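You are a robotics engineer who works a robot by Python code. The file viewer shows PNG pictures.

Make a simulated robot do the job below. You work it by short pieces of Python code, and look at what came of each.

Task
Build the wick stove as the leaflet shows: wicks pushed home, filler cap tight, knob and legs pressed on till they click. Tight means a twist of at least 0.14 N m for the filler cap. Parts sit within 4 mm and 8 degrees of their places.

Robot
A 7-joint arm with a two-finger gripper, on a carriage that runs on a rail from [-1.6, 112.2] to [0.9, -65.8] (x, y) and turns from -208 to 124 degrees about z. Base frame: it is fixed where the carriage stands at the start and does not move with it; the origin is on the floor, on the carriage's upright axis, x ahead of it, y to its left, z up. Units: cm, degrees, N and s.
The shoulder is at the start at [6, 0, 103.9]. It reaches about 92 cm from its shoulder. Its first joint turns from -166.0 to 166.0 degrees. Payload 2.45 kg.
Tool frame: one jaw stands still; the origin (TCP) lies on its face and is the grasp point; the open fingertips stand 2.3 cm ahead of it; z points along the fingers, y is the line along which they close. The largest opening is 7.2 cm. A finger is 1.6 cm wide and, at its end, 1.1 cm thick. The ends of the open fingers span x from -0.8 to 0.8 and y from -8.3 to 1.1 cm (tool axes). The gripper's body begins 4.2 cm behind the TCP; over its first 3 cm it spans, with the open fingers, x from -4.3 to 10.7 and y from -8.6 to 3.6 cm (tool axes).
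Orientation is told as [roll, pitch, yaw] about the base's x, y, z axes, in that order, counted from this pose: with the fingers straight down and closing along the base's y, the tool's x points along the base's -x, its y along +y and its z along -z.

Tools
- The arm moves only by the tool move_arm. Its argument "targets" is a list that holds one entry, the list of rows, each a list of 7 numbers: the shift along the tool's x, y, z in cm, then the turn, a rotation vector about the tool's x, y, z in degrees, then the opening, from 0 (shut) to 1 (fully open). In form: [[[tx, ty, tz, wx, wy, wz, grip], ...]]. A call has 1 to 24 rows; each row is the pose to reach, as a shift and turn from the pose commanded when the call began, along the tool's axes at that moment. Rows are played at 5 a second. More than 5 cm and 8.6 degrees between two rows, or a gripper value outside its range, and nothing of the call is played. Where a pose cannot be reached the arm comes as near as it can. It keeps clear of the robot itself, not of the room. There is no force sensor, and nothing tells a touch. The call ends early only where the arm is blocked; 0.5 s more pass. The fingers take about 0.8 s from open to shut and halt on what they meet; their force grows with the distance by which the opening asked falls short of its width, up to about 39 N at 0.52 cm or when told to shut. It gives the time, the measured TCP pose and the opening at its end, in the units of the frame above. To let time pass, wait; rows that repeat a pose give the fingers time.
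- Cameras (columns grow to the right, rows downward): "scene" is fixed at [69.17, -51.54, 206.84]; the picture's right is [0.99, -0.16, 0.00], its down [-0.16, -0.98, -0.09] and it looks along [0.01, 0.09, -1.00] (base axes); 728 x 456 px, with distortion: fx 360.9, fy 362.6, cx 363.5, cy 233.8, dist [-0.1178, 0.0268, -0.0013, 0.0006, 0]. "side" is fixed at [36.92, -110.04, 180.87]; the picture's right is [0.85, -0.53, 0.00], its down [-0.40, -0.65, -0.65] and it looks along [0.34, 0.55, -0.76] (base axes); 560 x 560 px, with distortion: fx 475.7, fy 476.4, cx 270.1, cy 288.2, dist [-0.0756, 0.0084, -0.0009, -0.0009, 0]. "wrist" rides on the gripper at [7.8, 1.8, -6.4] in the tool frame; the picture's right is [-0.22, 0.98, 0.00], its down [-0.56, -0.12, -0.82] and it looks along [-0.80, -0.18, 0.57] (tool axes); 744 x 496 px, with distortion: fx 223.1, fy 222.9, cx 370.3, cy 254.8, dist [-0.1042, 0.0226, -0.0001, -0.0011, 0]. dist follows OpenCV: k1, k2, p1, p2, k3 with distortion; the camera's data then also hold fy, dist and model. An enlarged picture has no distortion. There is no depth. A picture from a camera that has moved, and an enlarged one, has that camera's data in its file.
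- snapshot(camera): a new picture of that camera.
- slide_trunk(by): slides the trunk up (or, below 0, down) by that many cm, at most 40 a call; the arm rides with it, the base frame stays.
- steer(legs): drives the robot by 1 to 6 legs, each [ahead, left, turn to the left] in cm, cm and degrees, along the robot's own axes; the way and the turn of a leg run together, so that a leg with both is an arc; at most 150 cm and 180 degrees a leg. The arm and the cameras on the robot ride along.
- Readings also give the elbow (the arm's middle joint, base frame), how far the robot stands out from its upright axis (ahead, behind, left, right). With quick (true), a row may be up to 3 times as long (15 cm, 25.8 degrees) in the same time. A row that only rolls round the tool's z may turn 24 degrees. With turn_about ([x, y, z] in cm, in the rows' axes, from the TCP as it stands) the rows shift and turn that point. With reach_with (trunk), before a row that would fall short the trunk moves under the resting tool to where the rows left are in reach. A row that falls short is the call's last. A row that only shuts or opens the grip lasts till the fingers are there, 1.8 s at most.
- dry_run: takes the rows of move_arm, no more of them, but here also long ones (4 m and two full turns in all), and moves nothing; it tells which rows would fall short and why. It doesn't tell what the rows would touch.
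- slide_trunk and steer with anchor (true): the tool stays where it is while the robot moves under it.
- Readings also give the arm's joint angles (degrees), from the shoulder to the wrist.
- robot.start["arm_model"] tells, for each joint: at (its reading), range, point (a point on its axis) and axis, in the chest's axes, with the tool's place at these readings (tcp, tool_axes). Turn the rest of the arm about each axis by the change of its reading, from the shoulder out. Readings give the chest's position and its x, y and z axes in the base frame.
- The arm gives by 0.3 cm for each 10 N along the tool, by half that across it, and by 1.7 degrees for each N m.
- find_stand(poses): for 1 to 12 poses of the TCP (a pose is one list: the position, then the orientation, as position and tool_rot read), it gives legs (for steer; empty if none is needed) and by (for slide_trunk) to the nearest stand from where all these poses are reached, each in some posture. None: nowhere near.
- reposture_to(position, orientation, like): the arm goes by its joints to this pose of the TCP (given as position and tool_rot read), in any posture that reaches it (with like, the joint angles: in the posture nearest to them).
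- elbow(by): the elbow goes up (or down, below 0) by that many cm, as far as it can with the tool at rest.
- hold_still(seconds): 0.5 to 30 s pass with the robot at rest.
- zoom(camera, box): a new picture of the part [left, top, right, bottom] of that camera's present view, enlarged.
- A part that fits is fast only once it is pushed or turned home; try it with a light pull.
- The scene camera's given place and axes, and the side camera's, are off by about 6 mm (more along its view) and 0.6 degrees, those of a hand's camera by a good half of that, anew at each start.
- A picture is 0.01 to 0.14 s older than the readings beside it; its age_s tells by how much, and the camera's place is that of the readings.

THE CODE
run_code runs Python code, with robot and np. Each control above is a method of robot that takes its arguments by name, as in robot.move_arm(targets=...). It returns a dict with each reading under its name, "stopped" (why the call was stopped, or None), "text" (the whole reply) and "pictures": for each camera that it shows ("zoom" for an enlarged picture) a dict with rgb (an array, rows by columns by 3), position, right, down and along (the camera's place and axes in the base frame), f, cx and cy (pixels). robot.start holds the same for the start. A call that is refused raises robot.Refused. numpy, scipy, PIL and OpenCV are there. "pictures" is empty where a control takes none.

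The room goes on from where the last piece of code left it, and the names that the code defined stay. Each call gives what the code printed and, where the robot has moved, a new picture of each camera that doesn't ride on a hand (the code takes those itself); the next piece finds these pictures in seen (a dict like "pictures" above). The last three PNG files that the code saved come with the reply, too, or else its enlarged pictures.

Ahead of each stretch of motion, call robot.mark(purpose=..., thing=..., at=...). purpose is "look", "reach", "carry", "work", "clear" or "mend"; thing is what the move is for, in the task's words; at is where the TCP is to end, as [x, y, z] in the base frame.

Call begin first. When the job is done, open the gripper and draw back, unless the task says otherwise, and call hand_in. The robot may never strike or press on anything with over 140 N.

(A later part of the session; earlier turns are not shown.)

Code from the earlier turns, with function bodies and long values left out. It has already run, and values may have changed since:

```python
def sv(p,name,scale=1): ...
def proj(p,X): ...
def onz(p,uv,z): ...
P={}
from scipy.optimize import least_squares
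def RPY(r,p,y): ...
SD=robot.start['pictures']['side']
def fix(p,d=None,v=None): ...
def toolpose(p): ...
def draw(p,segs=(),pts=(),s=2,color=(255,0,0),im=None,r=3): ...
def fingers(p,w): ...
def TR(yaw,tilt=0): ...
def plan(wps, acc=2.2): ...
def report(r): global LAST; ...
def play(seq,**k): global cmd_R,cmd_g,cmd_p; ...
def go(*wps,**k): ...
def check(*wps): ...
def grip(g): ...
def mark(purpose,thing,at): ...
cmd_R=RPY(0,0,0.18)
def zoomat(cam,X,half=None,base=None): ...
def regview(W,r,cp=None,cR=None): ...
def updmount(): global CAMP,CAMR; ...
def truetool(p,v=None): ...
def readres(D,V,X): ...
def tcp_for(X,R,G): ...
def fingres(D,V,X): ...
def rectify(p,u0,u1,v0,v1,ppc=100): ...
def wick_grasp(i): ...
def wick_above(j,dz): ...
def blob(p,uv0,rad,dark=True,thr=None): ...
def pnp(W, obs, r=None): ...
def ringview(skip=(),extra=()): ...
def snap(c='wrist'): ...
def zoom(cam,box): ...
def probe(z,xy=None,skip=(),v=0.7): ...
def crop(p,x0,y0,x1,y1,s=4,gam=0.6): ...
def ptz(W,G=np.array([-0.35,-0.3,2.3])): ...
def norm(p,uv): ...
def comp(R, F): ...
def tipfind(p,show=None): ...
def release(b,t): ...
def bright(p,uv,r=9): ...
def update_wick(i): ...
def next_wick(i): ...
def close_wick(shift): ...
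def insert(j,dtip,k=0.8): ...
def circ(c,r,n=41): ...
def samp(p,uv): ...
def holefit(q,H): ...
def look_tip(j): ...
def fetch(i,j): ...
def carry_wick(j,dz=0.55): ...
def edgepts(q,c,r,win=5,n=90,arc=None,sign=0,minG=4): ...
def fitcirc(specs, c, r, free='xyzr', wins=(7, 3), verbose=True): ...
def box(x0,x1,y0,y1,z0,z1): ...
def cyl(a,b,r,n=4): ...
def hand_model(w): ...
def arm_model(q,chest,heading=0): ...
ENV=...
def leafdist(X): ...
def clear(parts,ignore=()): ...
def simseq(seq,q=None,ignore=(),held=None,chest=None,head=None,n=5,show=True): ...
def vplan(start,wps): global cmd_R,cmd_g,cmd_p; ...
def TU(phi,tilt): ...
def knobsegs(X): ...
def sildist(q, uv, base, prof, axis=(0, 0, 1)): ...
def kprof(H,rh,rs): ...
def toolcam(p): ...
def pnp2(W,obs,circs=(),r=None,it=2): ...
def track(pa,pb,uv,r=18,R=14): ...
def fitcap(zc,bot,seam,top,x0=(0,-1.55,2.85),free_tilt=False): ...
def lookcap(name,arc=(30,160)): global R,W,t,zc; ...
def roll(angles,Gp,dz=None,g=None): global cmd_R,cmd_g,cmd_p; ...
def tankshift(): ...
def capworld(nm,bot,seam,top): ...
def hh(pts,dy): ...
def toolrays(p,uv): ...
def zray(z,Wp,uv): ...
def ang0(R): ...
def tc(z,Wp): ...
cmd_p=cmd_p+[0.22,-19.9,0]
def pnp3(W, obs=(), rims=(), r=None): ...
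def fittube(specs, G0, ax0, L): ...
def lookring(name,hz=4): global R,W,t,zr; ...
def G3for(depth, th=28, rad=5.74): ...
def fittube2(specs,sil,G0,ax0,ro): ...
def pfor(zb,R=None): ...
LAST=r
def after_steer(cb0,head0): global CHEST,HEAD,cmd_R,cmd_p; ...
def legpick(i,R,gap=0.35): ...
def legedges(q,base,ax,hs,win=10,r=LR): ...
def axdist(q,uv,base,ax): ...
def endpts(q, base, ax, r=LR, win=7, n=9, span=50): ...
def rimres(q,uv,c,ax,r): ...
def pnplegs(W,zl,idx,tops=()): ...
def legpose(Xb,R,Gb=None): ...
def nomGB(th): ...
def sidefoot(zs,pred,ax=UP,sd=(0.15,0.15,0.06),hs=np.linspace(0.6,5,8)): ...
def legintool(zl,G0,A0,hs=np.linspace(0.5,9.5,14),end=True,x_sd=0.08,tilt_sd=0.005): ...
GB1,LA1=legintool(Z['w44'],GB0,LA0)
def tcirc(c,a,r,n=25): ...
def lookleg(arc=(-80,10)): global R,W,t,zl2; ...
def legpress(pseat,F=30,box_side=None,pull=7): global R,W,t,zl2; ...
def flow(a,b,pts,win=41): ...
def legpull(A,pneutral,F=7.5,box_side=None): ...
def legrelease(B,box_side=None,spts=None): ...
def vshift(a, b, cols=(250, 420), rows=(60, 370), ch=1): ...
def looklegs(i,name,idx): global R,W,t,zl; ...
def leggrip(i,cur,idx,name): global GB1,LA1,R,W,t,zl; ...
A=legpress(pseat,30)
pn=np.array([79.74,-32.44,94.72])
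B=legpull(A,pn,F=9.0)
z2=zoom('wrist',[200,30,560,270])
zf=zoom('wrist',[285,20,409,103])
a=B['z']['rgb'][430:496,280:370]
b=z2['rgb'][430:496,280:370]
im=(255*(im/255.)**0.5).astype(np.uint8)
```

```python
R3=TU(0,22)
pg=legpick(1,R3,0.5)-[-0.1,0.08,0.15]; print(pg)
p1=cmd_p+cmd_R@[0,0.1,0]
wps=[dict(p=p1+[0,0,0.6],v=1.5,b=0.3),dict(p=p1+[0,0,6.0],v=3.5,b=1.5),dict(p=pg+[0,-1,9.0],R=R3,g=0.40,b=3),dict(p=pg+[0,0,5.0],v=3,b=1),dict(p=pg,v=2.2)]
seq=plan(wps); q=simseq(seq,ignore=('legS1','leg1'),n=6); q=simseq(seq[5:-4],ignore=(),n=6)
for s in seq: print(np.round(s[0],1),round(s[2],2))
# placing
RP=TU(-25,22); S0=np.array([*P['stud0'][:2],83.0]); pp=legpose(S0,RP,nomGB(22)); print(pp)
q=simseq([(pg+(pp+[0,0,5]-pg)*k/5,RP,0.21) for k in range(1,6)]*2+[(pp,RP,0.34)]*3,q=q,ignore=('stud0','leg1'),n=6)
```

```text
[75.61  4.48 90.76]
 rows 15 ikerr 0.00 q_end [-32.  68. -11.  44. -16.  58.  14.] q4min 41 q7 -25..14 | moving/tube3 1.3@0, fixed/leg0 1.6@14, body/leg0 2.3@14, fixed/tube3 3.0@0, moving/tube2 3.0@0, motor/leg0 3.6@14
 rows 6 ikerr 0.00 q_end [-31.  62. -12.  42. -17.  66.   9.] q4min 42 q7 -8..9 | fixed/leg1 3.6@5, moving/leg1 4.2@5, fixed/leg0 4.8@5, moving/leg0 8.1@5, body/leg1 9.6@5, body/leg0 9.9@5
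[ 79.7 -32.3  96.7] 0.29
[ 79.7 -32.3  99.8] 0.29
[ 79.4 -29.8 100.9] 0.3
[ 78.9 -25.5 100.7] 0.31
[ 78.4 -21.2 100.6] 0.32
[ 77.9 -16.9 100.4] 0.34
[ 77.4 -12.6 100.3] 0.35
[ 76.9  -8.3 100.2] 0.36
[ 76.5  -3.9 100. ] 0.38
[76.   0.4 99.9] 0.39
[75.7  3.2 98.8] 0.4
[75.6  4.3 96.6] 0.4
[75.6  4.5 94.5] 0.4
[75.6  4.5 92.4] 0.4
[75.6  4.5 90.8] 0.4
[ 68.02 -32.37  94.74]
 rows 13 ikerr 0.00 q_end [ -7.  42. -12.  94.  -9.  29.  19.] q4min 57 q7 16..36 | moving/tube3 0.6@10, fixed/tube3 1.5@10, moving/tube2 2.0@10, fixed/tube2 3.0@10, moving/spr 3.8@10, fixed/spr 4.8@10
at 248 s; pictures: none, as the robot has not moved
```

```python
play(seq[:2]); mark('reach','leg',pg); play(seq[2:])
cur=looklegs(1,'leg1a',[0,1])
```

```text
t=248.6 cmd=[ 79.68 -32.32  99.82] err=[-0.19  0.08 -0.02] rot_err=[ 0.11 -0.19 -0.06] w=2.07 q=[  4.  53.   1.  58. -11.  54. -25.] stop=None
t=251.6 cmd=[75.61  4.48 90.76] err=[-0.25  0.16  0.38] rot_err=[ 0.65 -0.    0.06] w=2.9 q=[-31.  67. -10.  44. -16.  57.  14.] stop=None
pnp rms=0.21 true-cmd [-0.29  0.1   0.27] rot [0.66 0.08 0.06]
leg grip point in tool [-0.14 -1.29  0.97]
at 252 s; pictures: scene, side, zl.png
```

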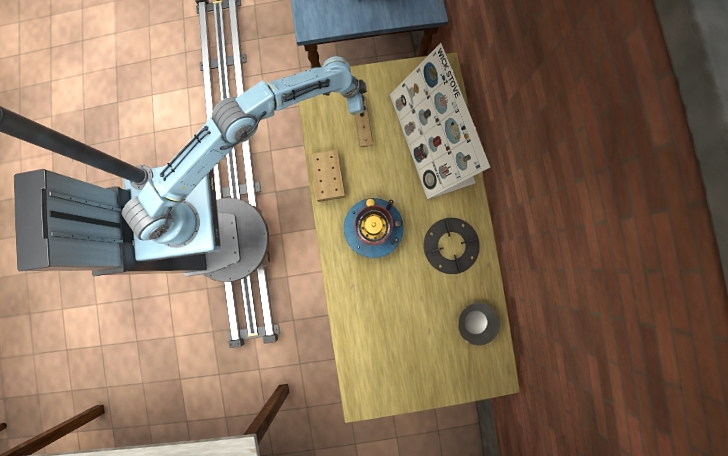

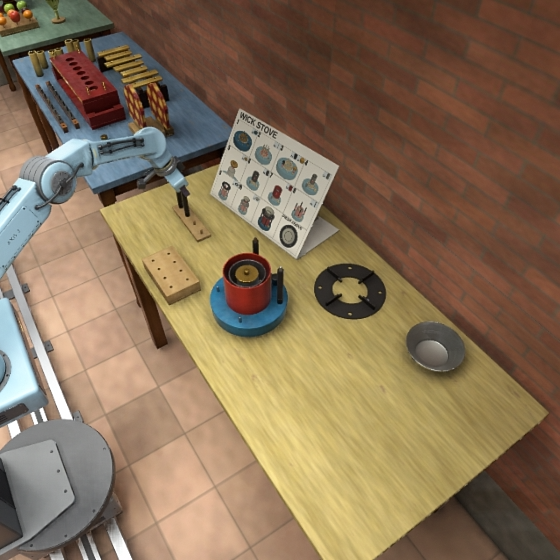

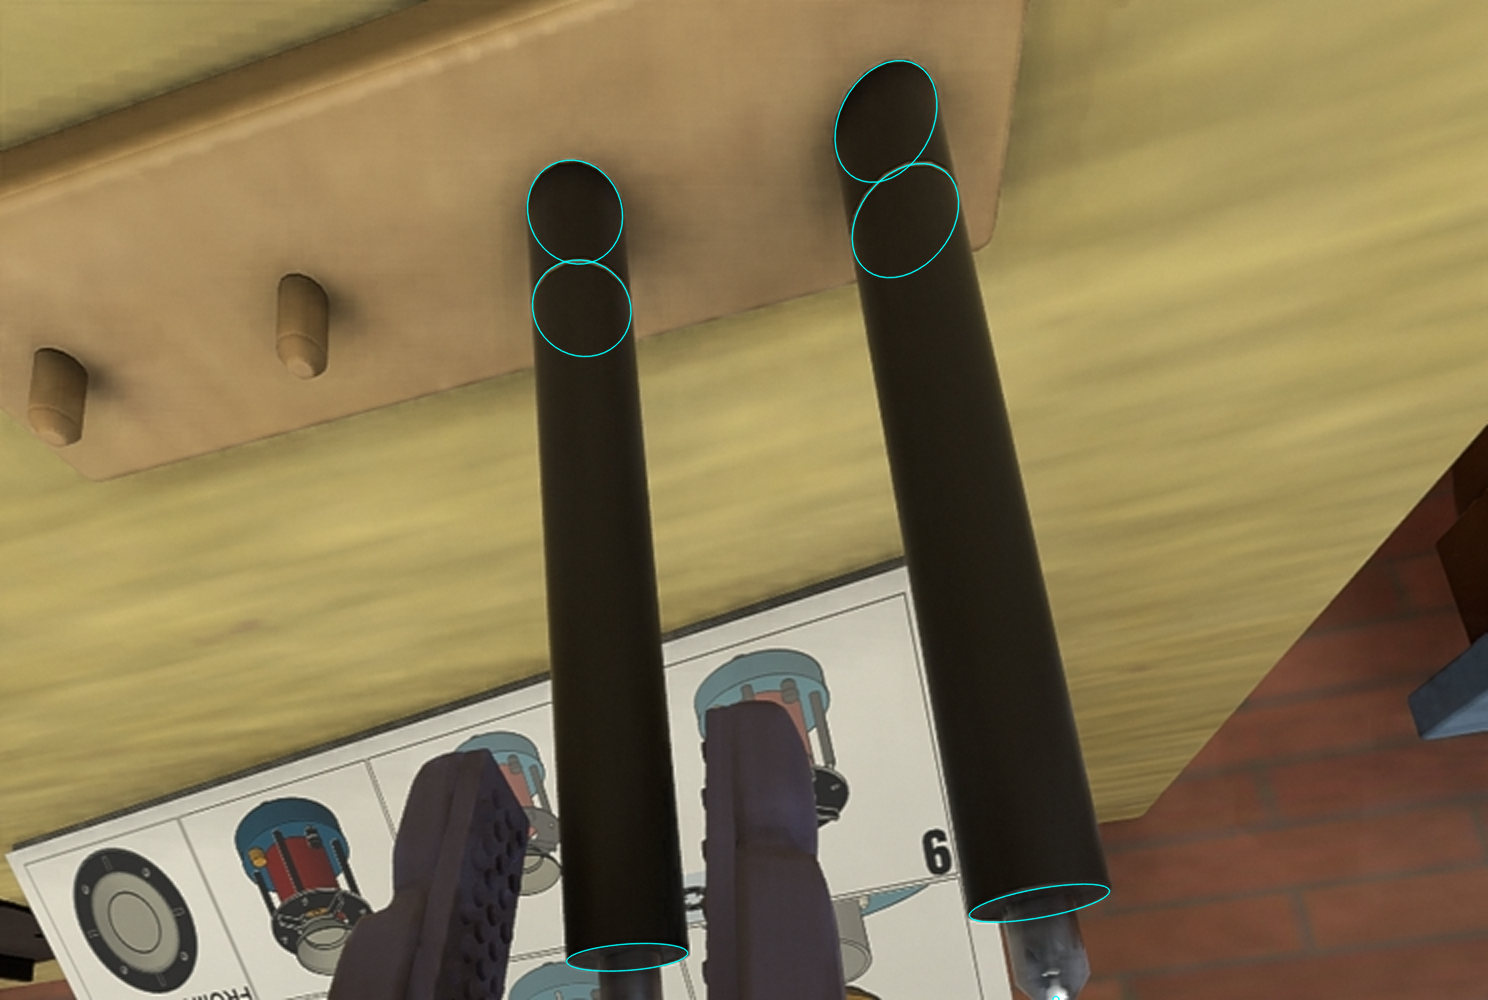

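```python
leggrip(1,cur,[0,1],'leg1b')
ENV.pop('leg1')
RP=TU(-30,22); 
# make the leg upright at the stud
pp=legpose(S0,RP,GB1); print(pp, RP@LA1)
p0=cmd_p.copy()
held=np.vstack(cyl(GB1,GB1+LA1*8,0.78,5))
ph=pp+[0,0,2.35]
wps=[dict(p=p0+[0,0,2.6],v=1.8,b=0.5),dict(p=p0+[-0.5,-2,7.5],v=4,b=2.5),dict(p=ph+[-0.8,3.5,1.6],R=RP,b=2),dict(p=ph+[0,0,0.6],v=2,b=0.5),dict(p=ph,v=1)]
seq=plan(wps); q=simseq(seq[3:],held=held,n=8)
for s in seq: print(np.round(s[0]+s[1]@GB1,1))
```

```text
t=252.4 cmd=[75.8   3.97 90.66] err=[0.04 0.15 0.27] rot_err=[0.56 0.2  0.02] w=1.44 q=[-31.  68. -10.  44. -16.  57.  14.] stop=None
pnp rms=0.33 true-cmd [-0.23  0.05  0.3 ] rot [0.51 0.2  0.09]
leg in tool: foot [ 4.07 -0.82 11.02] axis [-0.37  0.01 -0.93] r 0.784 n 28 9 rms 0.33
[ 68.07 -32.3   94.74] [-0.    0.01  1.  ]
 rows 10 ikerr 0.00 q_end [-11.  41. -17.  92.  -8.  34.  20.] q4min 58 q7 14..23 | held/stud0 0.7@9, held/tube3 1.6@9, moving/tube3 2.1@9, fixed/tube3 2.3@9, held/tank 2.4@9, held/tube2 3.1@9, moving/tube2 3.8@9, fixed/tube2 4.0@9
[76.2  3.1 80.6]
[76.   2.7 82.6]
[75.6  1.  85.6]
[74.6 -2.8 86.5]
[73.4 -7.2 86.6]
[ 72.1 -11.7  86.6]
[ 70.9 -16.1  86.7]
[ 69.7 -20.5  86.8]
[ 68.5 -25.   86.9]
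[ 67.5 -28.7  86.9]
[ 67.5 -30.8  86.6]
[ 67.9 -32.7  86.1]
[ 68.  -33.2  85.4]
at 252 s; pictures: scene, side, 785_zoom.png
```

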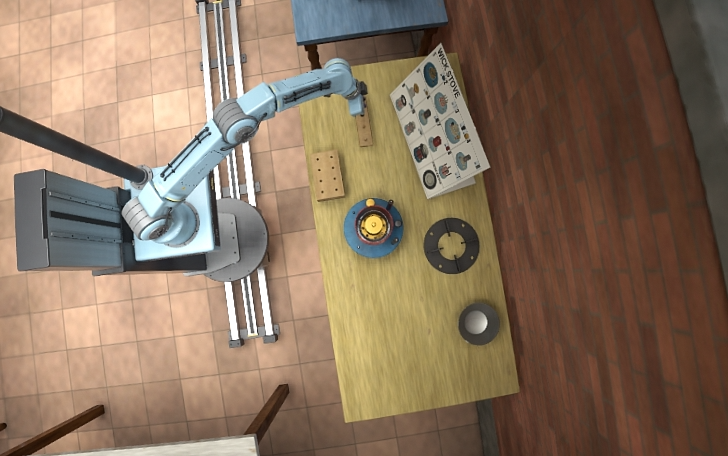

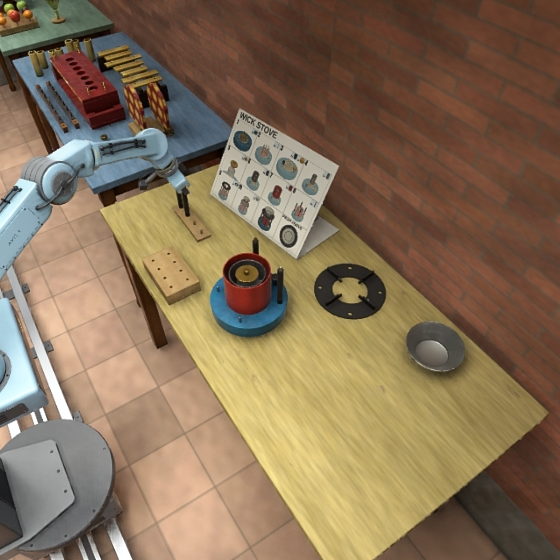

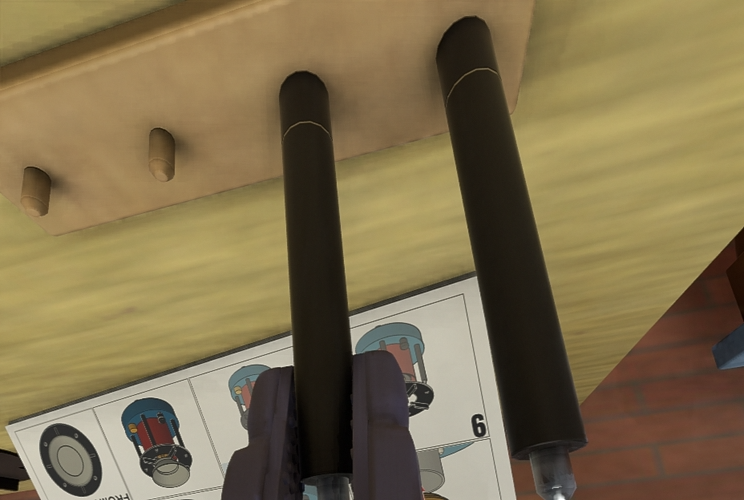

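```python
wps=[dict(p=p0+[0,0,3.4],v=1.8,b=0.4),dict(p=p0+[-0.5,-2,7.5],v=4,b=2.5),dict(p=ph+[-0.8,3.5,1.6],R=RP,b=2),dict(p=ph+[0,0,0.6],v=2,b=0.5),dict(p=ph,v=1)]
mark('carry','leg',pp)
go(*wps)
uv=proj(fix(SD),S0+[0,0,1.5])[0]; bs0=[uv[0]-25,uv[1]-30,uv[0]+25,uv[1]+20]; print(bs0)
W=snap(); zl2=zoom('wrist',[200,30,560,270]); zw=zoom('wrist',[285,20,409,103]); zs=zoom('side',bs0)
GB1,LA1=legintool(zl2,GB1,LA1)
sv((255*(zw['rgb']/255.)**0.6).astype(np.uint8),'a.png',1.5); sv(W,'b.png',1.5); sv((255*(zs['rgb']/255.)**0.6).astype(np.uint8),'c.png',1.5)
```

```text
t=255.8 cmd=[ 68.07 -32.3   97.09] err=[-0.    0.16 -0.11] rot_err=[ 0.45 -0.15 -0.11] w=1.44 q=[-11.  41. -17.  92.  -7.  34.  20.] stop=None
[np.float64(192.66929798237078), np.float64(257.58390665262385), np.float64(242.66929798237078), np.float64(307.58390665262385)]
leg in tool: foot [ 4.08 -0.8  11.02] axis [-0.37  0.   -0.93] r 0.744 n 28 9 rms 0.52
at 256 s; pictures: scene, side, a.png, b.png, c.png
```

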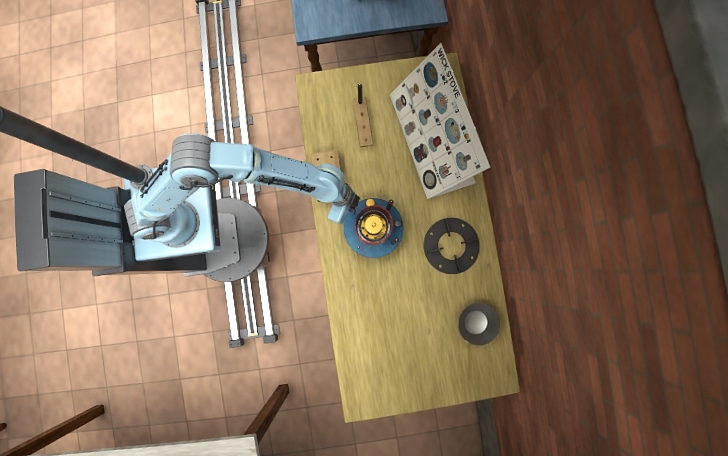

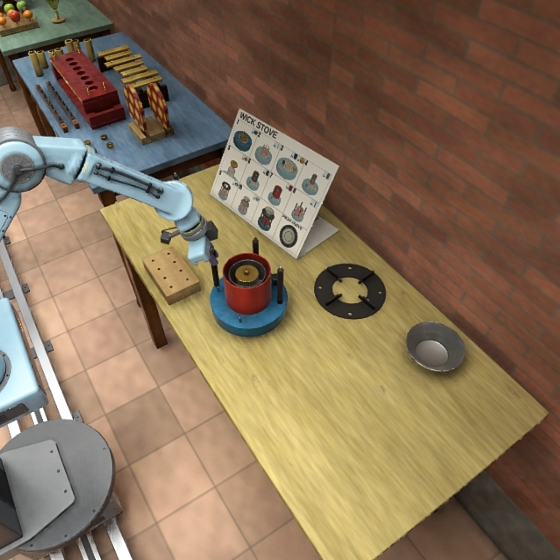

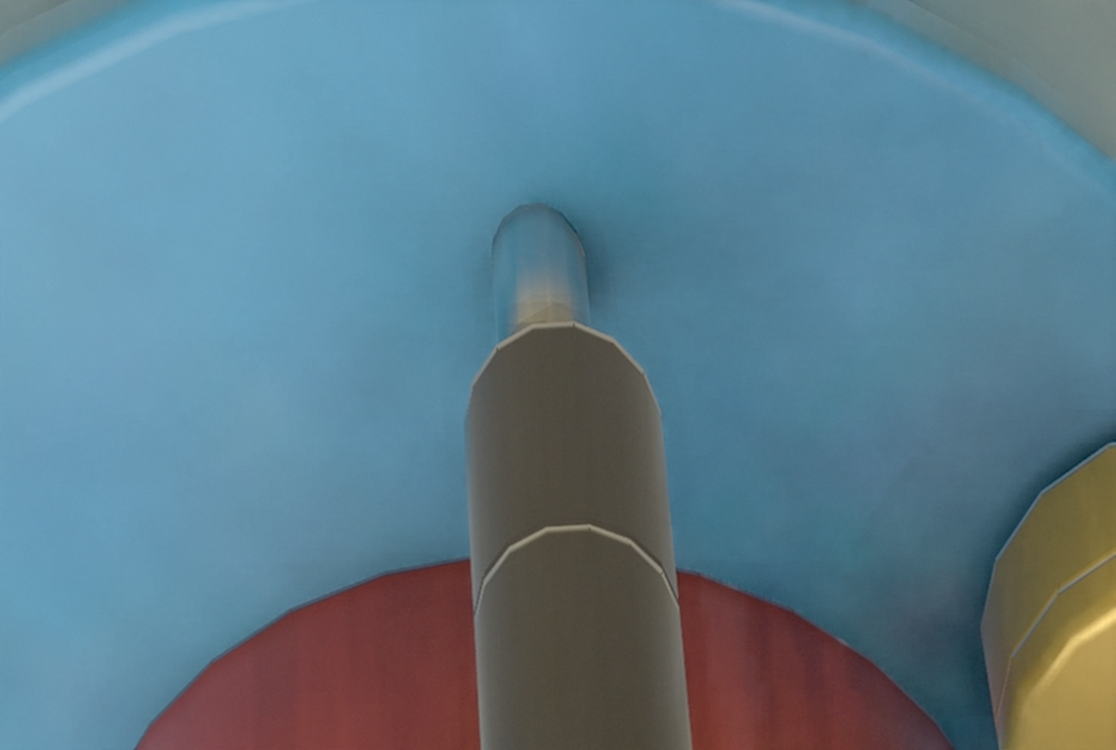

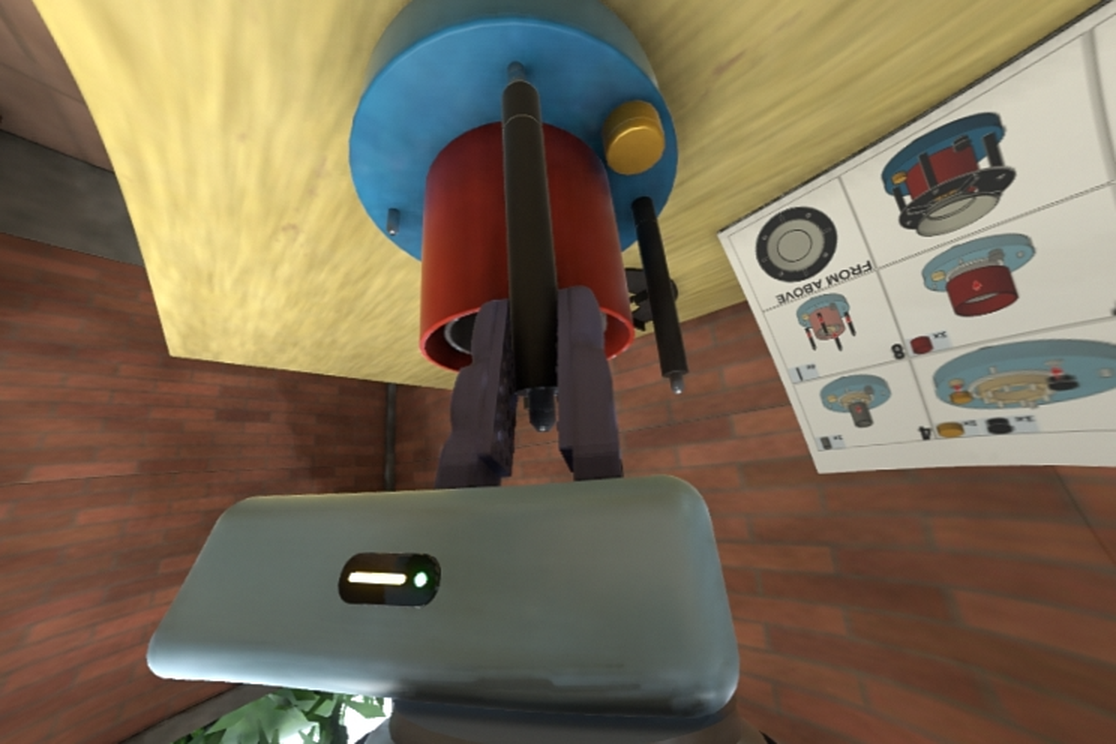

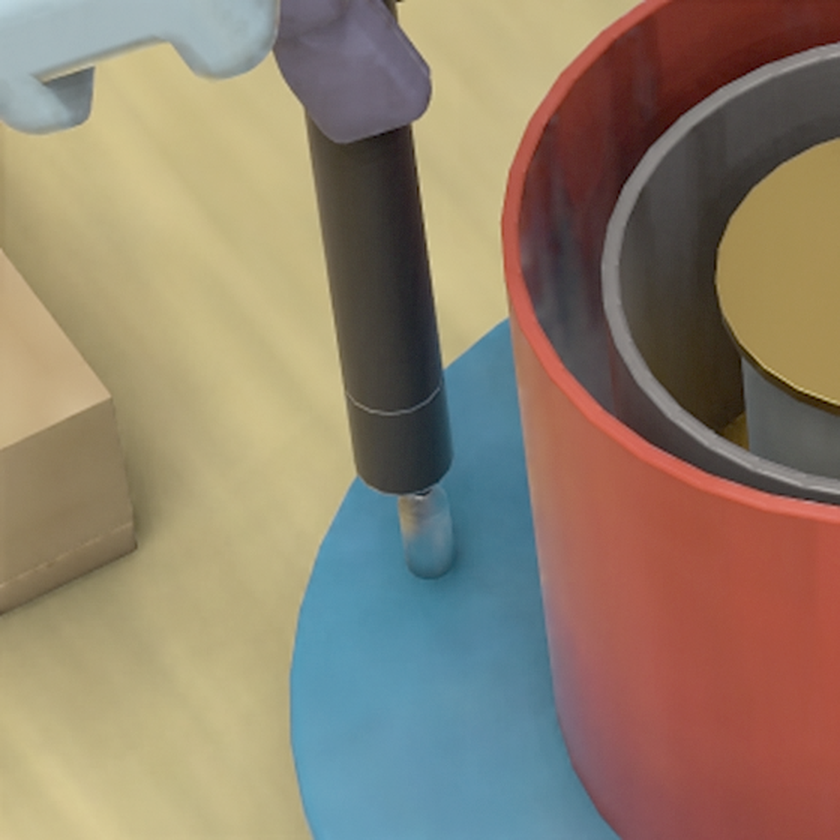

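```python
def rimfit(q,X,r,pts):
    f=lambda xy: np.linalg.norm(onz(q,pts,X[2])[:,:2]-xy,axis=1)-r
    s=least_squares(f,X[:2]); return s.x, s.fun
t,R=pnp2(W,[],[]); f_=t+R@GB1; print('foot by reading',f_)
pts=np.array([[492,250],[499,225],[517,208],[537,204],[560,210],[576,228],[585,255]])/1.5
print('stud by wrist',rimfit(fix(zw),S0,0.39,pts))
fs=sidefoot(zs,f_)
pts=np.array([[404,555],[412,572],[430,578],[447,572],[455,553]])/1.5
print('stud by side',rimfit(fix(zs),S0,0.39,pts), S0)
im=draw(fix(zs),[circ(S0,0.39),circ(fs,0.78),circ(fs+[0,0,2],0.78)],[],s=2,color=(0,255,255)); sv(im,'a.png')
```

```text
numpy/_core/fromnumeric.py:3860: RuntimeWarning: Mean of empty slice.
  return _methods._mean(a, axis=axis, dtype=dtype,
numpy/_core/_methods.py:144: RuntimeWarning: invalid value encountered in scalar divide
  ret = ret.dtype.type(ret / rcount)
pnp rms=nan sd [0.07 0.07 0.08 0.09 0.09 0.09] true-cmd [-0.05  0.17 -0.08] rot [ 0.49 -0.14 -0.14]
foot by reading [ 67.94 -32.9   85.25]
stud by wrist (array([ 68.03, -33.09]), array([ 0.01,  0.01, -0.  , -0.01,  0.01,  0.  ,  0.  ]))
side foot [ 67.96 -32.8   85.27] n 16 9
stud by side (array([ 68.05, -33.12]), array([ 0.04, -0.01,  0.01,  0.01,  0.02])) [ 67.97 -33.18  83.  ]
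at 256 s; pictures: a.png
```

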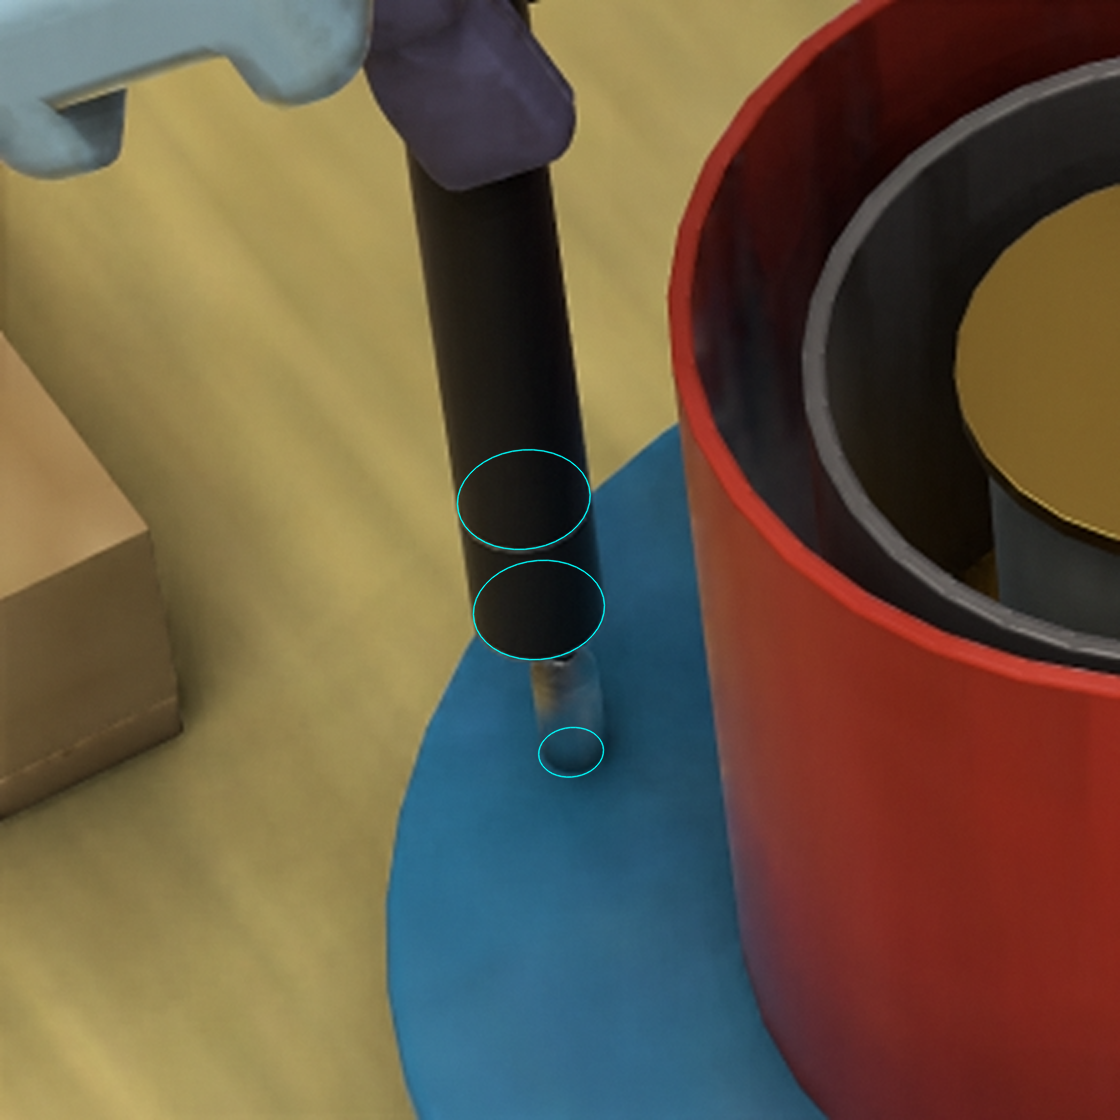

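```python
p0=cmd_p+[0.08,-0.27,0]
go(dict(p=p0+[0,0,-0.2],v=1,b=0.1),dict(p=p0+[0,0,-1.3],v=0.7))
W=snap(); zl2=zoom('wrist',[200,30,560,270]); zw=zoom('wrist',[285,20,409,103]); zs=zoom('side',bs0)
G2,A2=legintool(zl2,GB1,LA1)
t=np.array(LAST['position']); R=RPY(*LAST['tool_rot']); f_=t+R@GB1; print(f_); fs=sidefoot(zs,f_)
sv((255*(np.hstack([zw['rgb'],zs['rgb'][:zw['rgb'].shape[0]]])/255.)**0.6).astype(np.uint8),'a.png',1.2)
```

```text
t=256.7 cmd=[ 68.15 -32.57  95.79] err=[0.01 0.17 0.02] rot_err=[ 0.53 -0.19 -0.08] w=1.44 q=[-10.  42. -17.  92.  -6.  32.  20.] stop=None
leg in tool: foot [ 4.08 -0.8  11.02] axis [-0.37  0.   -0.93] r 0.744 n 28 9 rms 0.53
[ 68.1  -33.16  84.05]
side foot [ 68.08 -33.1   84.06] n 16 9
at 257 s; pictures: scene, side, a.png
```

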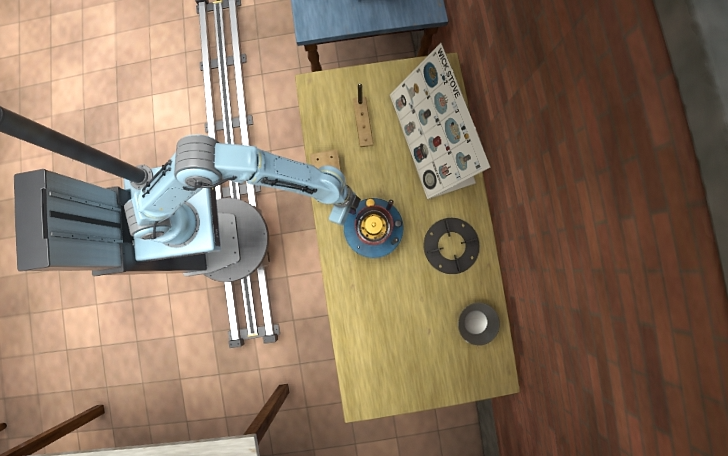

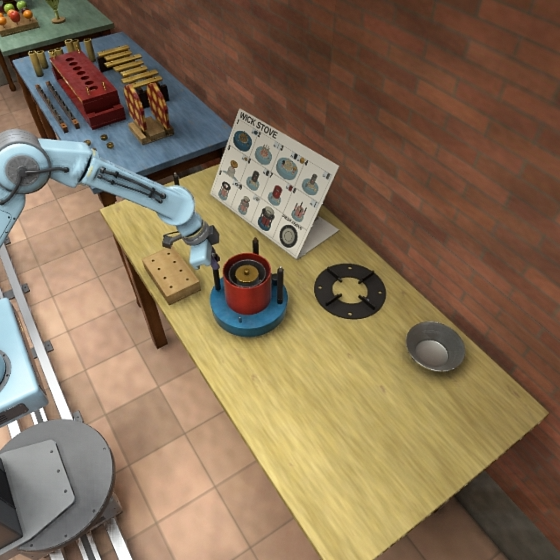

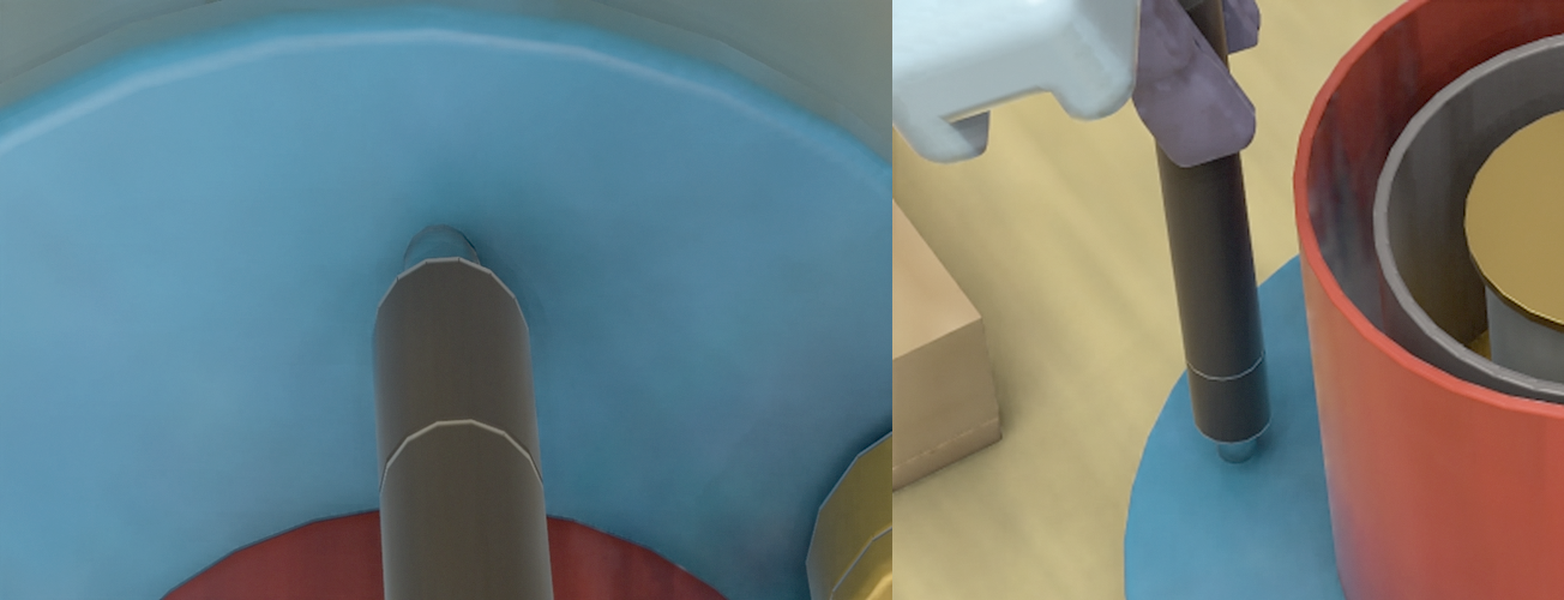

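```python
pseat=cmd_p+[-0.03,0,-1.05]
A=legpress(pseat,30,bs0)
A['zf']=zoom('wrist',[285,20,409,103])
print(A['p'],A['e'],pseat)
G2,A2=legintool(A['z'],GB1,LA1); fs=sidefoot(A['s'],S0+[0.05,0.05,0])
sv((255*(np.hstack([A['zf']['rgb'],A['s']['rgb'][64:]])/255.)**0.6).astype(np.uint8),'a.png',1.2)
```

```text
t=258.2 cmd=[ 68.26 -32.65  93.91] err=[-0.04  0.24  0.81] rot_err=[ 0.16 -0.09 -0.03] w=1.44 q=[-10.  43. -17.  92.  -6.  30.  21.] stop=None
[ 68.22 -32.41  94.72] [-0.04  0.24  0.81] [ 68.12 -32.57  94.74]
leg in tool: foot [ 4.1  -0.82 11.02] axis [-0.37  0.01 -0.93] r 0.743 n 28 9 rms 0.55
side foot [ 68.01 -33.13  83.  ] n 16 9
Traceback (most recent call last):
  File "code162", line 7, in <module>
    sv((255*(np.hstack([A['zf']['rgb'],A['s']['rgb'][64:]])/255.)**0.6).astype(np.uint8),'a.png',1.2)
             ~~~~~~~~~^^^^^^^^^^^^^^^^^^^^^^^^^^^^^^^^^^^^^
ValueError: all the input array dimensions except for the concatenation axis must match exactly, but along dimension 0, the array at index 0 has size 500 and the array at index 1 has size 496
at 258 s; pictures: scene, side, 801_zoom.png, 802_zoom.png, 803_zoom.png
```

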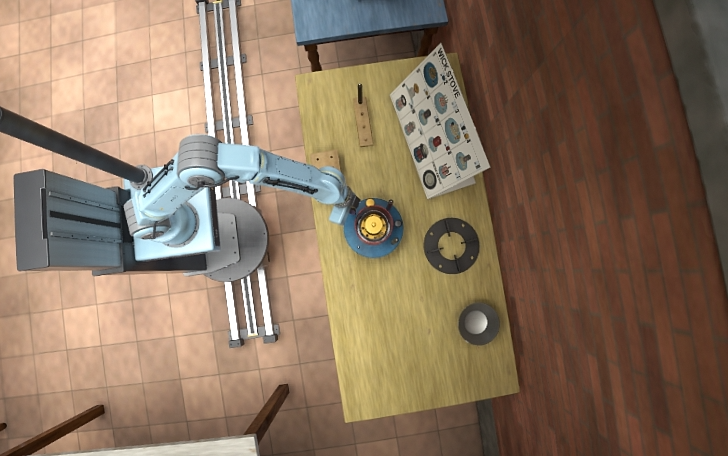

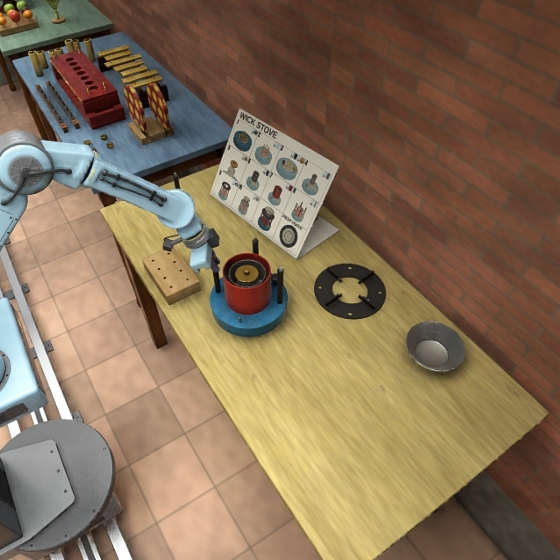

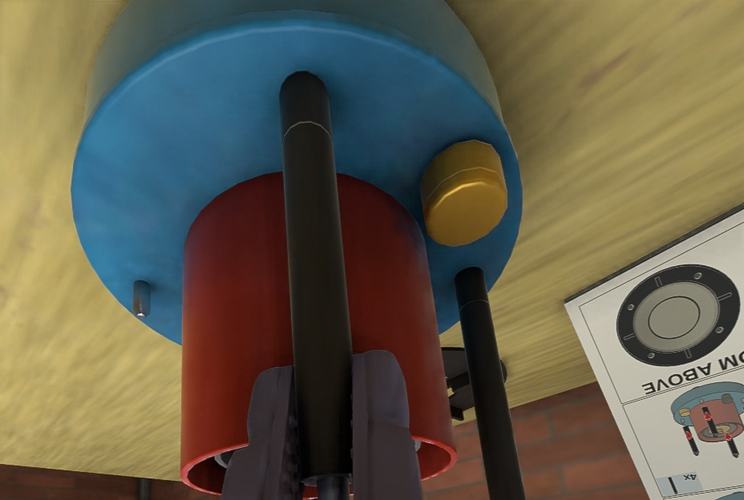

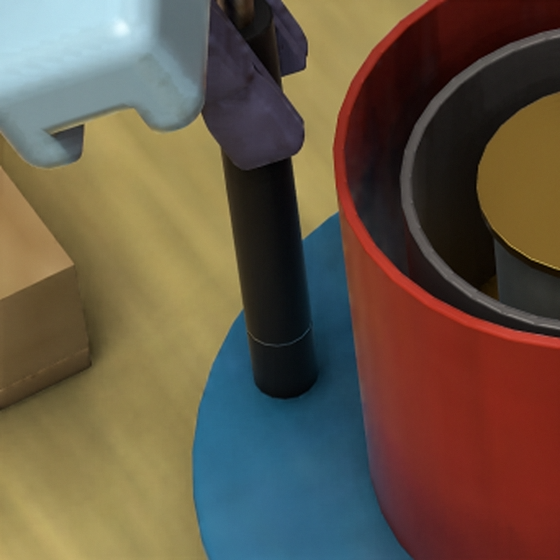

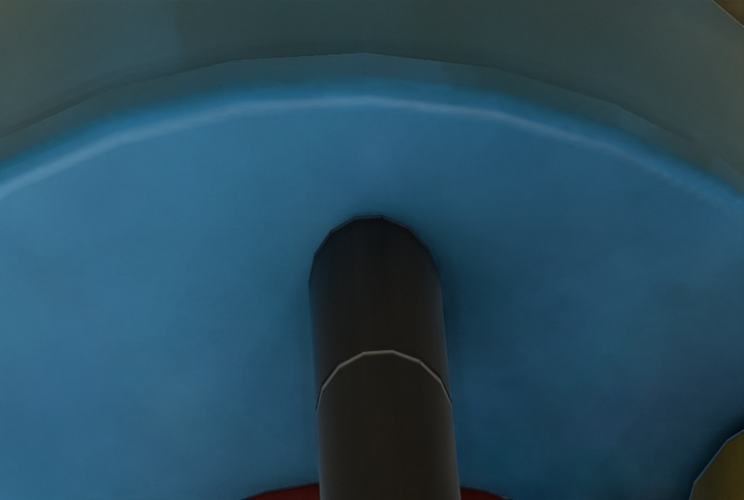

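```python
pn=np.array([68.15,-32.53,94.72])
B=legpull(A,pn,F=9.0,box_side=bs0)
print(cmd_p); print('side shift',vshift(A['s'],B['s'],cols=(210,360),rows=(250,460),ch=2)); fs=sidefoot(B['s'],S0+[0.05,0.05,0])
```

```text
t=259.1 cmd=[ 68.11 -32.51  94.97] err=[ 0.11  0.1  -0.25] rot_err=[ 0.16 -0.09 -0.03] w=1.44 q=[-10.  43. -17.  93.  -6.  30.  21.] stop=None
tcp moved [0. 0. 0.]
[ 68.11 -32.51  94.97]
side shift [-0.1 -0.1]
side foot [ 68.01 -33.13  83.  ] n 16 9
at 259 s; pictures: scene, side, ov.png
```

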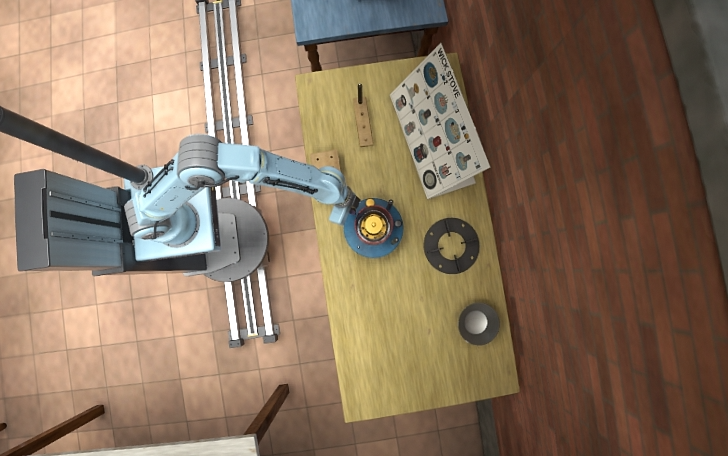

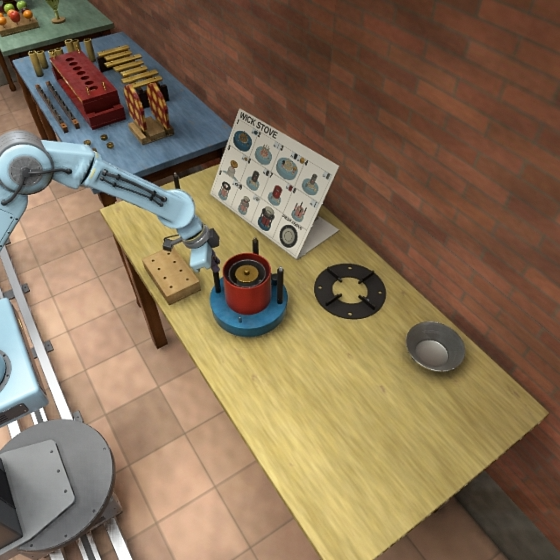

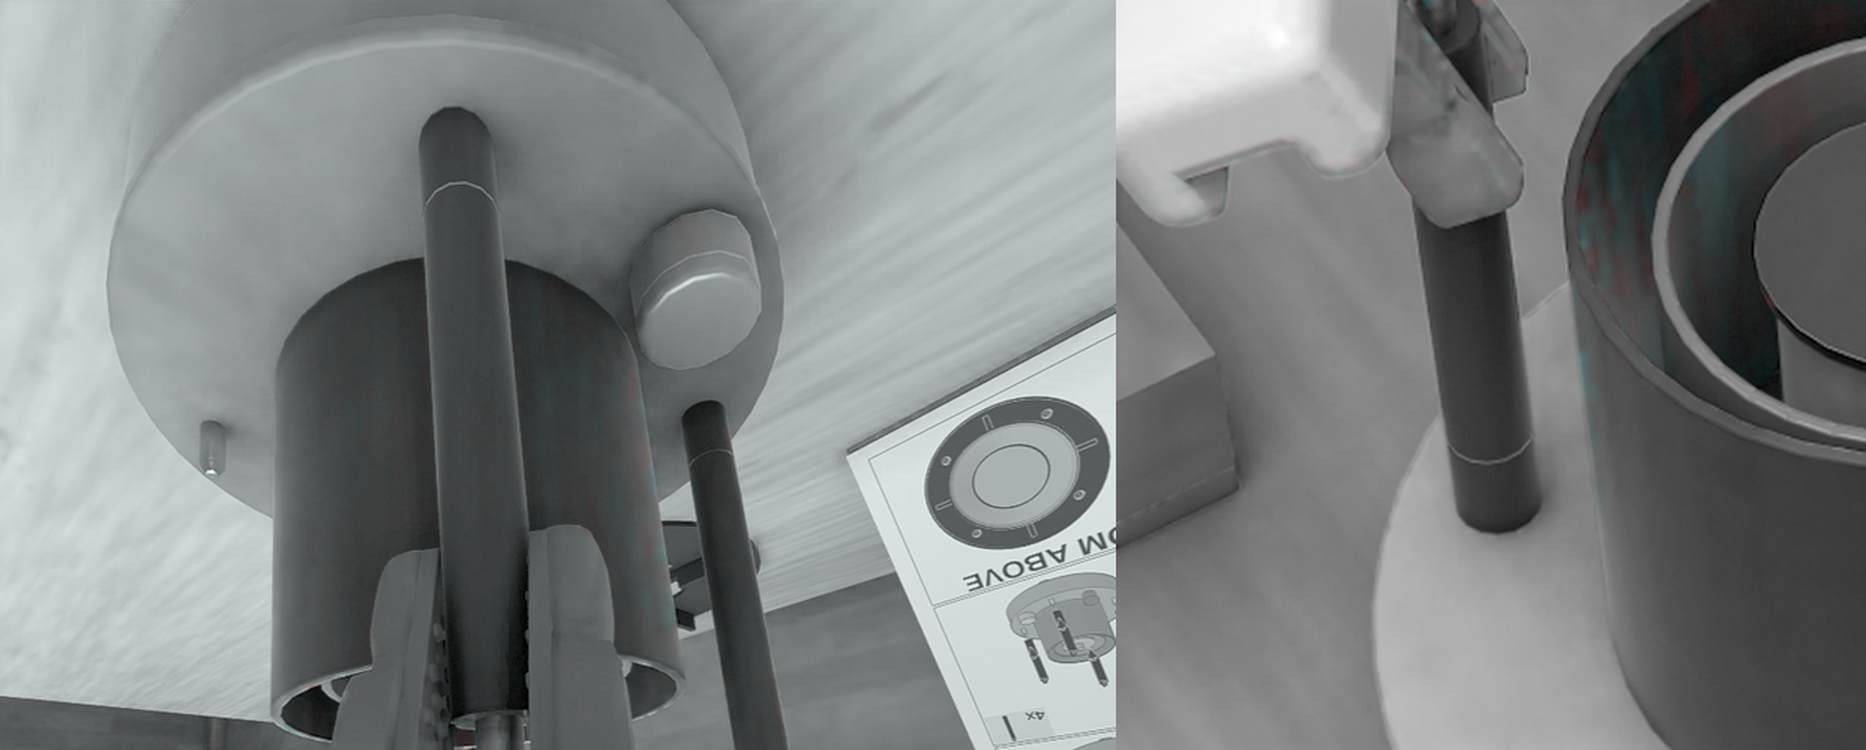

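```python
mark('clear','leg',cmd_p+[0,0,5.5])
play([(cmd_p,cmd_R,0.31)])
z2=zoom('wrist',[200,30,560,270]); s2=zoom('side',bs0)
print('hand rose by',np.round(np.array(LAST['position'])-B['p'],2))
print('side leg shift',vshift(B['s'],s2,cols=(210,360),rows=(250,460),ch=2))
a=B['z']['rgb'][430:496,280:370]; b=z2['rgb'][430:496,280:370]
im=np.hstack([a,b]); im=(255*(im/255.)**0.5).astype(np.uint8); sv(im,'a.png',8)
im=np.dstack([B['s']['rgb'][:,:,2],s2['rgb'][:,:,2],s2['rgb'][:,:,2]]); sv((255*(im/255.)**0.6).astype(np.uint8),'ov2.png',1.5)
```

```text
t=259.7 cmd=[ 68.11 -32.51  94.97] err=[-0.03  0.26 -0.01] rot_err=[ 0.11 -0.18  0.08] w=2.26 q=[-11.  43. -17.  93.  -6.  30.  21.] stop=None
hand rose by [-0.14  0.16  0.24]
side leg shift [0.1 0.1]
at 260 s; pictures: scene, side, a.png, ov2.png
```

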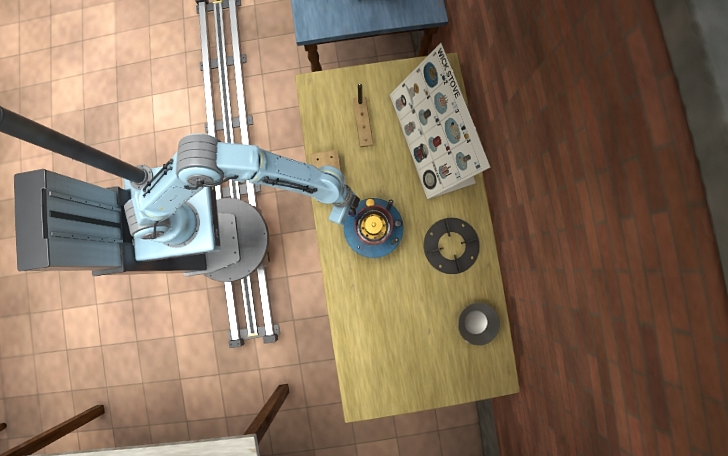

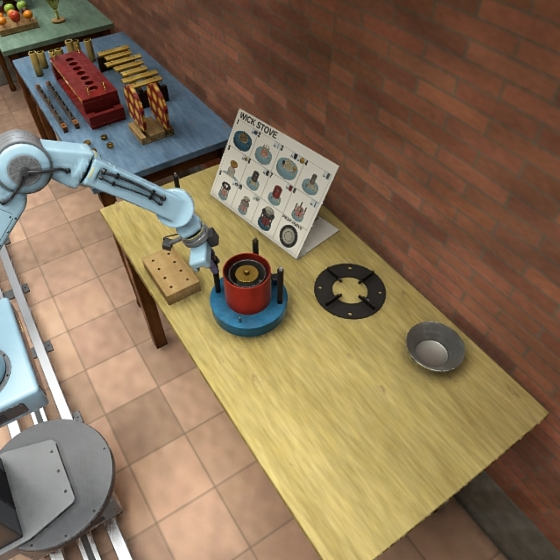

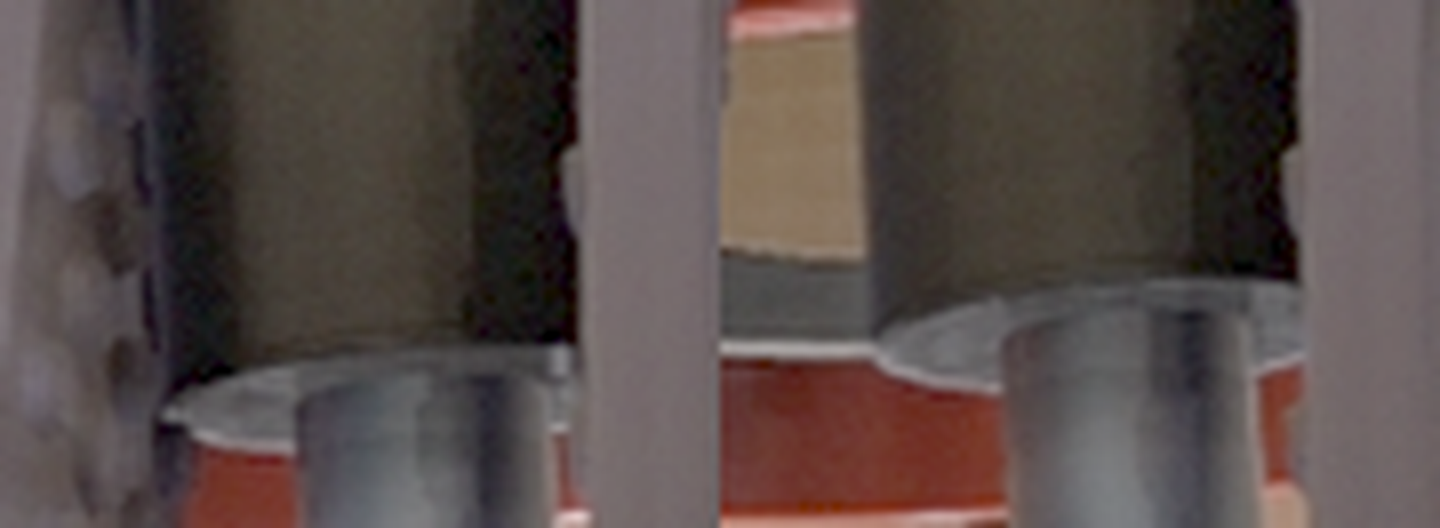

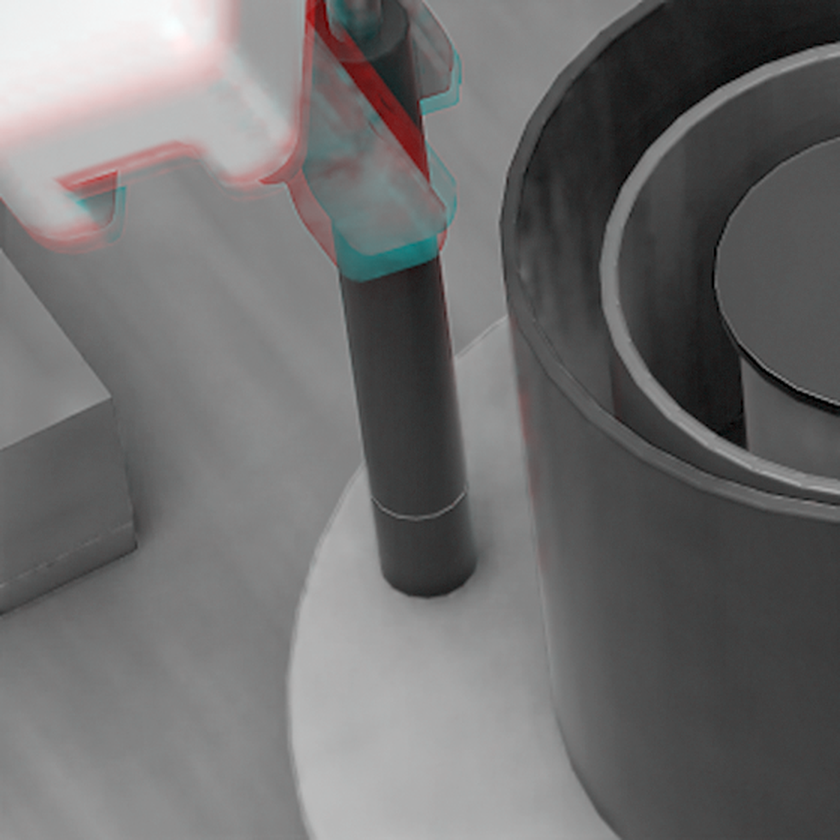

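```python
ENV.pop('stud0'); ENV['legS0']=(68.0,-33.15,0.78,83,96.7)
TH=35
R4=TU(10,TH)
pg=legpick(0,R4,0.5)-[-0.2,0.08,0.25]; print(pg)
p1=cmd_p+cmd_R@[0,0.2,0]
wps=[dict(p=p1+[0,0,0.6],v=1.5,b=0.3),dict(p=p1+[0,0,6.0],v=3.5,b=1.5),dict(p=pg+[-1.5,-1.5,8.5],R=R4,g=0.42,b=3),dict(p=pg+[-0.6,0,4.5],v=3,b=1),dict(p=pg,v=2.2)]
seq=plan(wps); q=simseq(seq,ignore=('legS0','leg0'),n=6); _=simseq(seq[3:-3],ignore=(),n=6)
for s in seq: print(np.round(s[0],1),round(s[2],2))
```

```text
[75.37  9.38 90.58]
 rows 16 ikerr 0.00 q_end [-36.  66. -12.  53. -15.  35.  20.] q4min 53 q7 18..22 | moving/tube3 1.5@0, fixed/tube3 1.9@0, moving/tube2 3.2@0, fixed/tube2 3.7@0, moving/spr 4.7@0, fixed/spr 5.2@0
 rows 10 ikerr 0.00 q_end [-37.  60. -12.  56. -16.  38.  18.] q4min 56 q7 17..22 | fixed/leg0 1.3@9, moving/leg0 2.0@9, moving/legS0 3.6@0, fixed/legS0 6.9@0, moving/tube3 7.0@0, body/leg0 7.5@9
[ 68.2 -32.3  96.6] 0.31
[ 68.2 -32.3  99.7] 0.31
[ 68.5 -29.9 100.9] 0.32
[ 69.1 -25.7 100.7] 0.33
[ 69.7 -21.4 100.5] 0.34
[ 70.3 -17.1 100.3] 0.35
[ 71.  -12.8 100.1] 0.36
[71.6 -8.6 99.9] 0.37
[72.2 -4.3 99.6] 0.39
[72.8 -0.  99.4] 0.4
[73.4  4.3 99.2] 0.41
[73.9  7.4 98.4] 0.42
[74.5  8.9 96.5] 0.42
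[74.9  9.4 94.2] 0.42
[75.2  9.4 92.2] 0.42
[75.4  9.4 90.6] 0.42
at 260 s; pictures: none, as the robot has not moved
```

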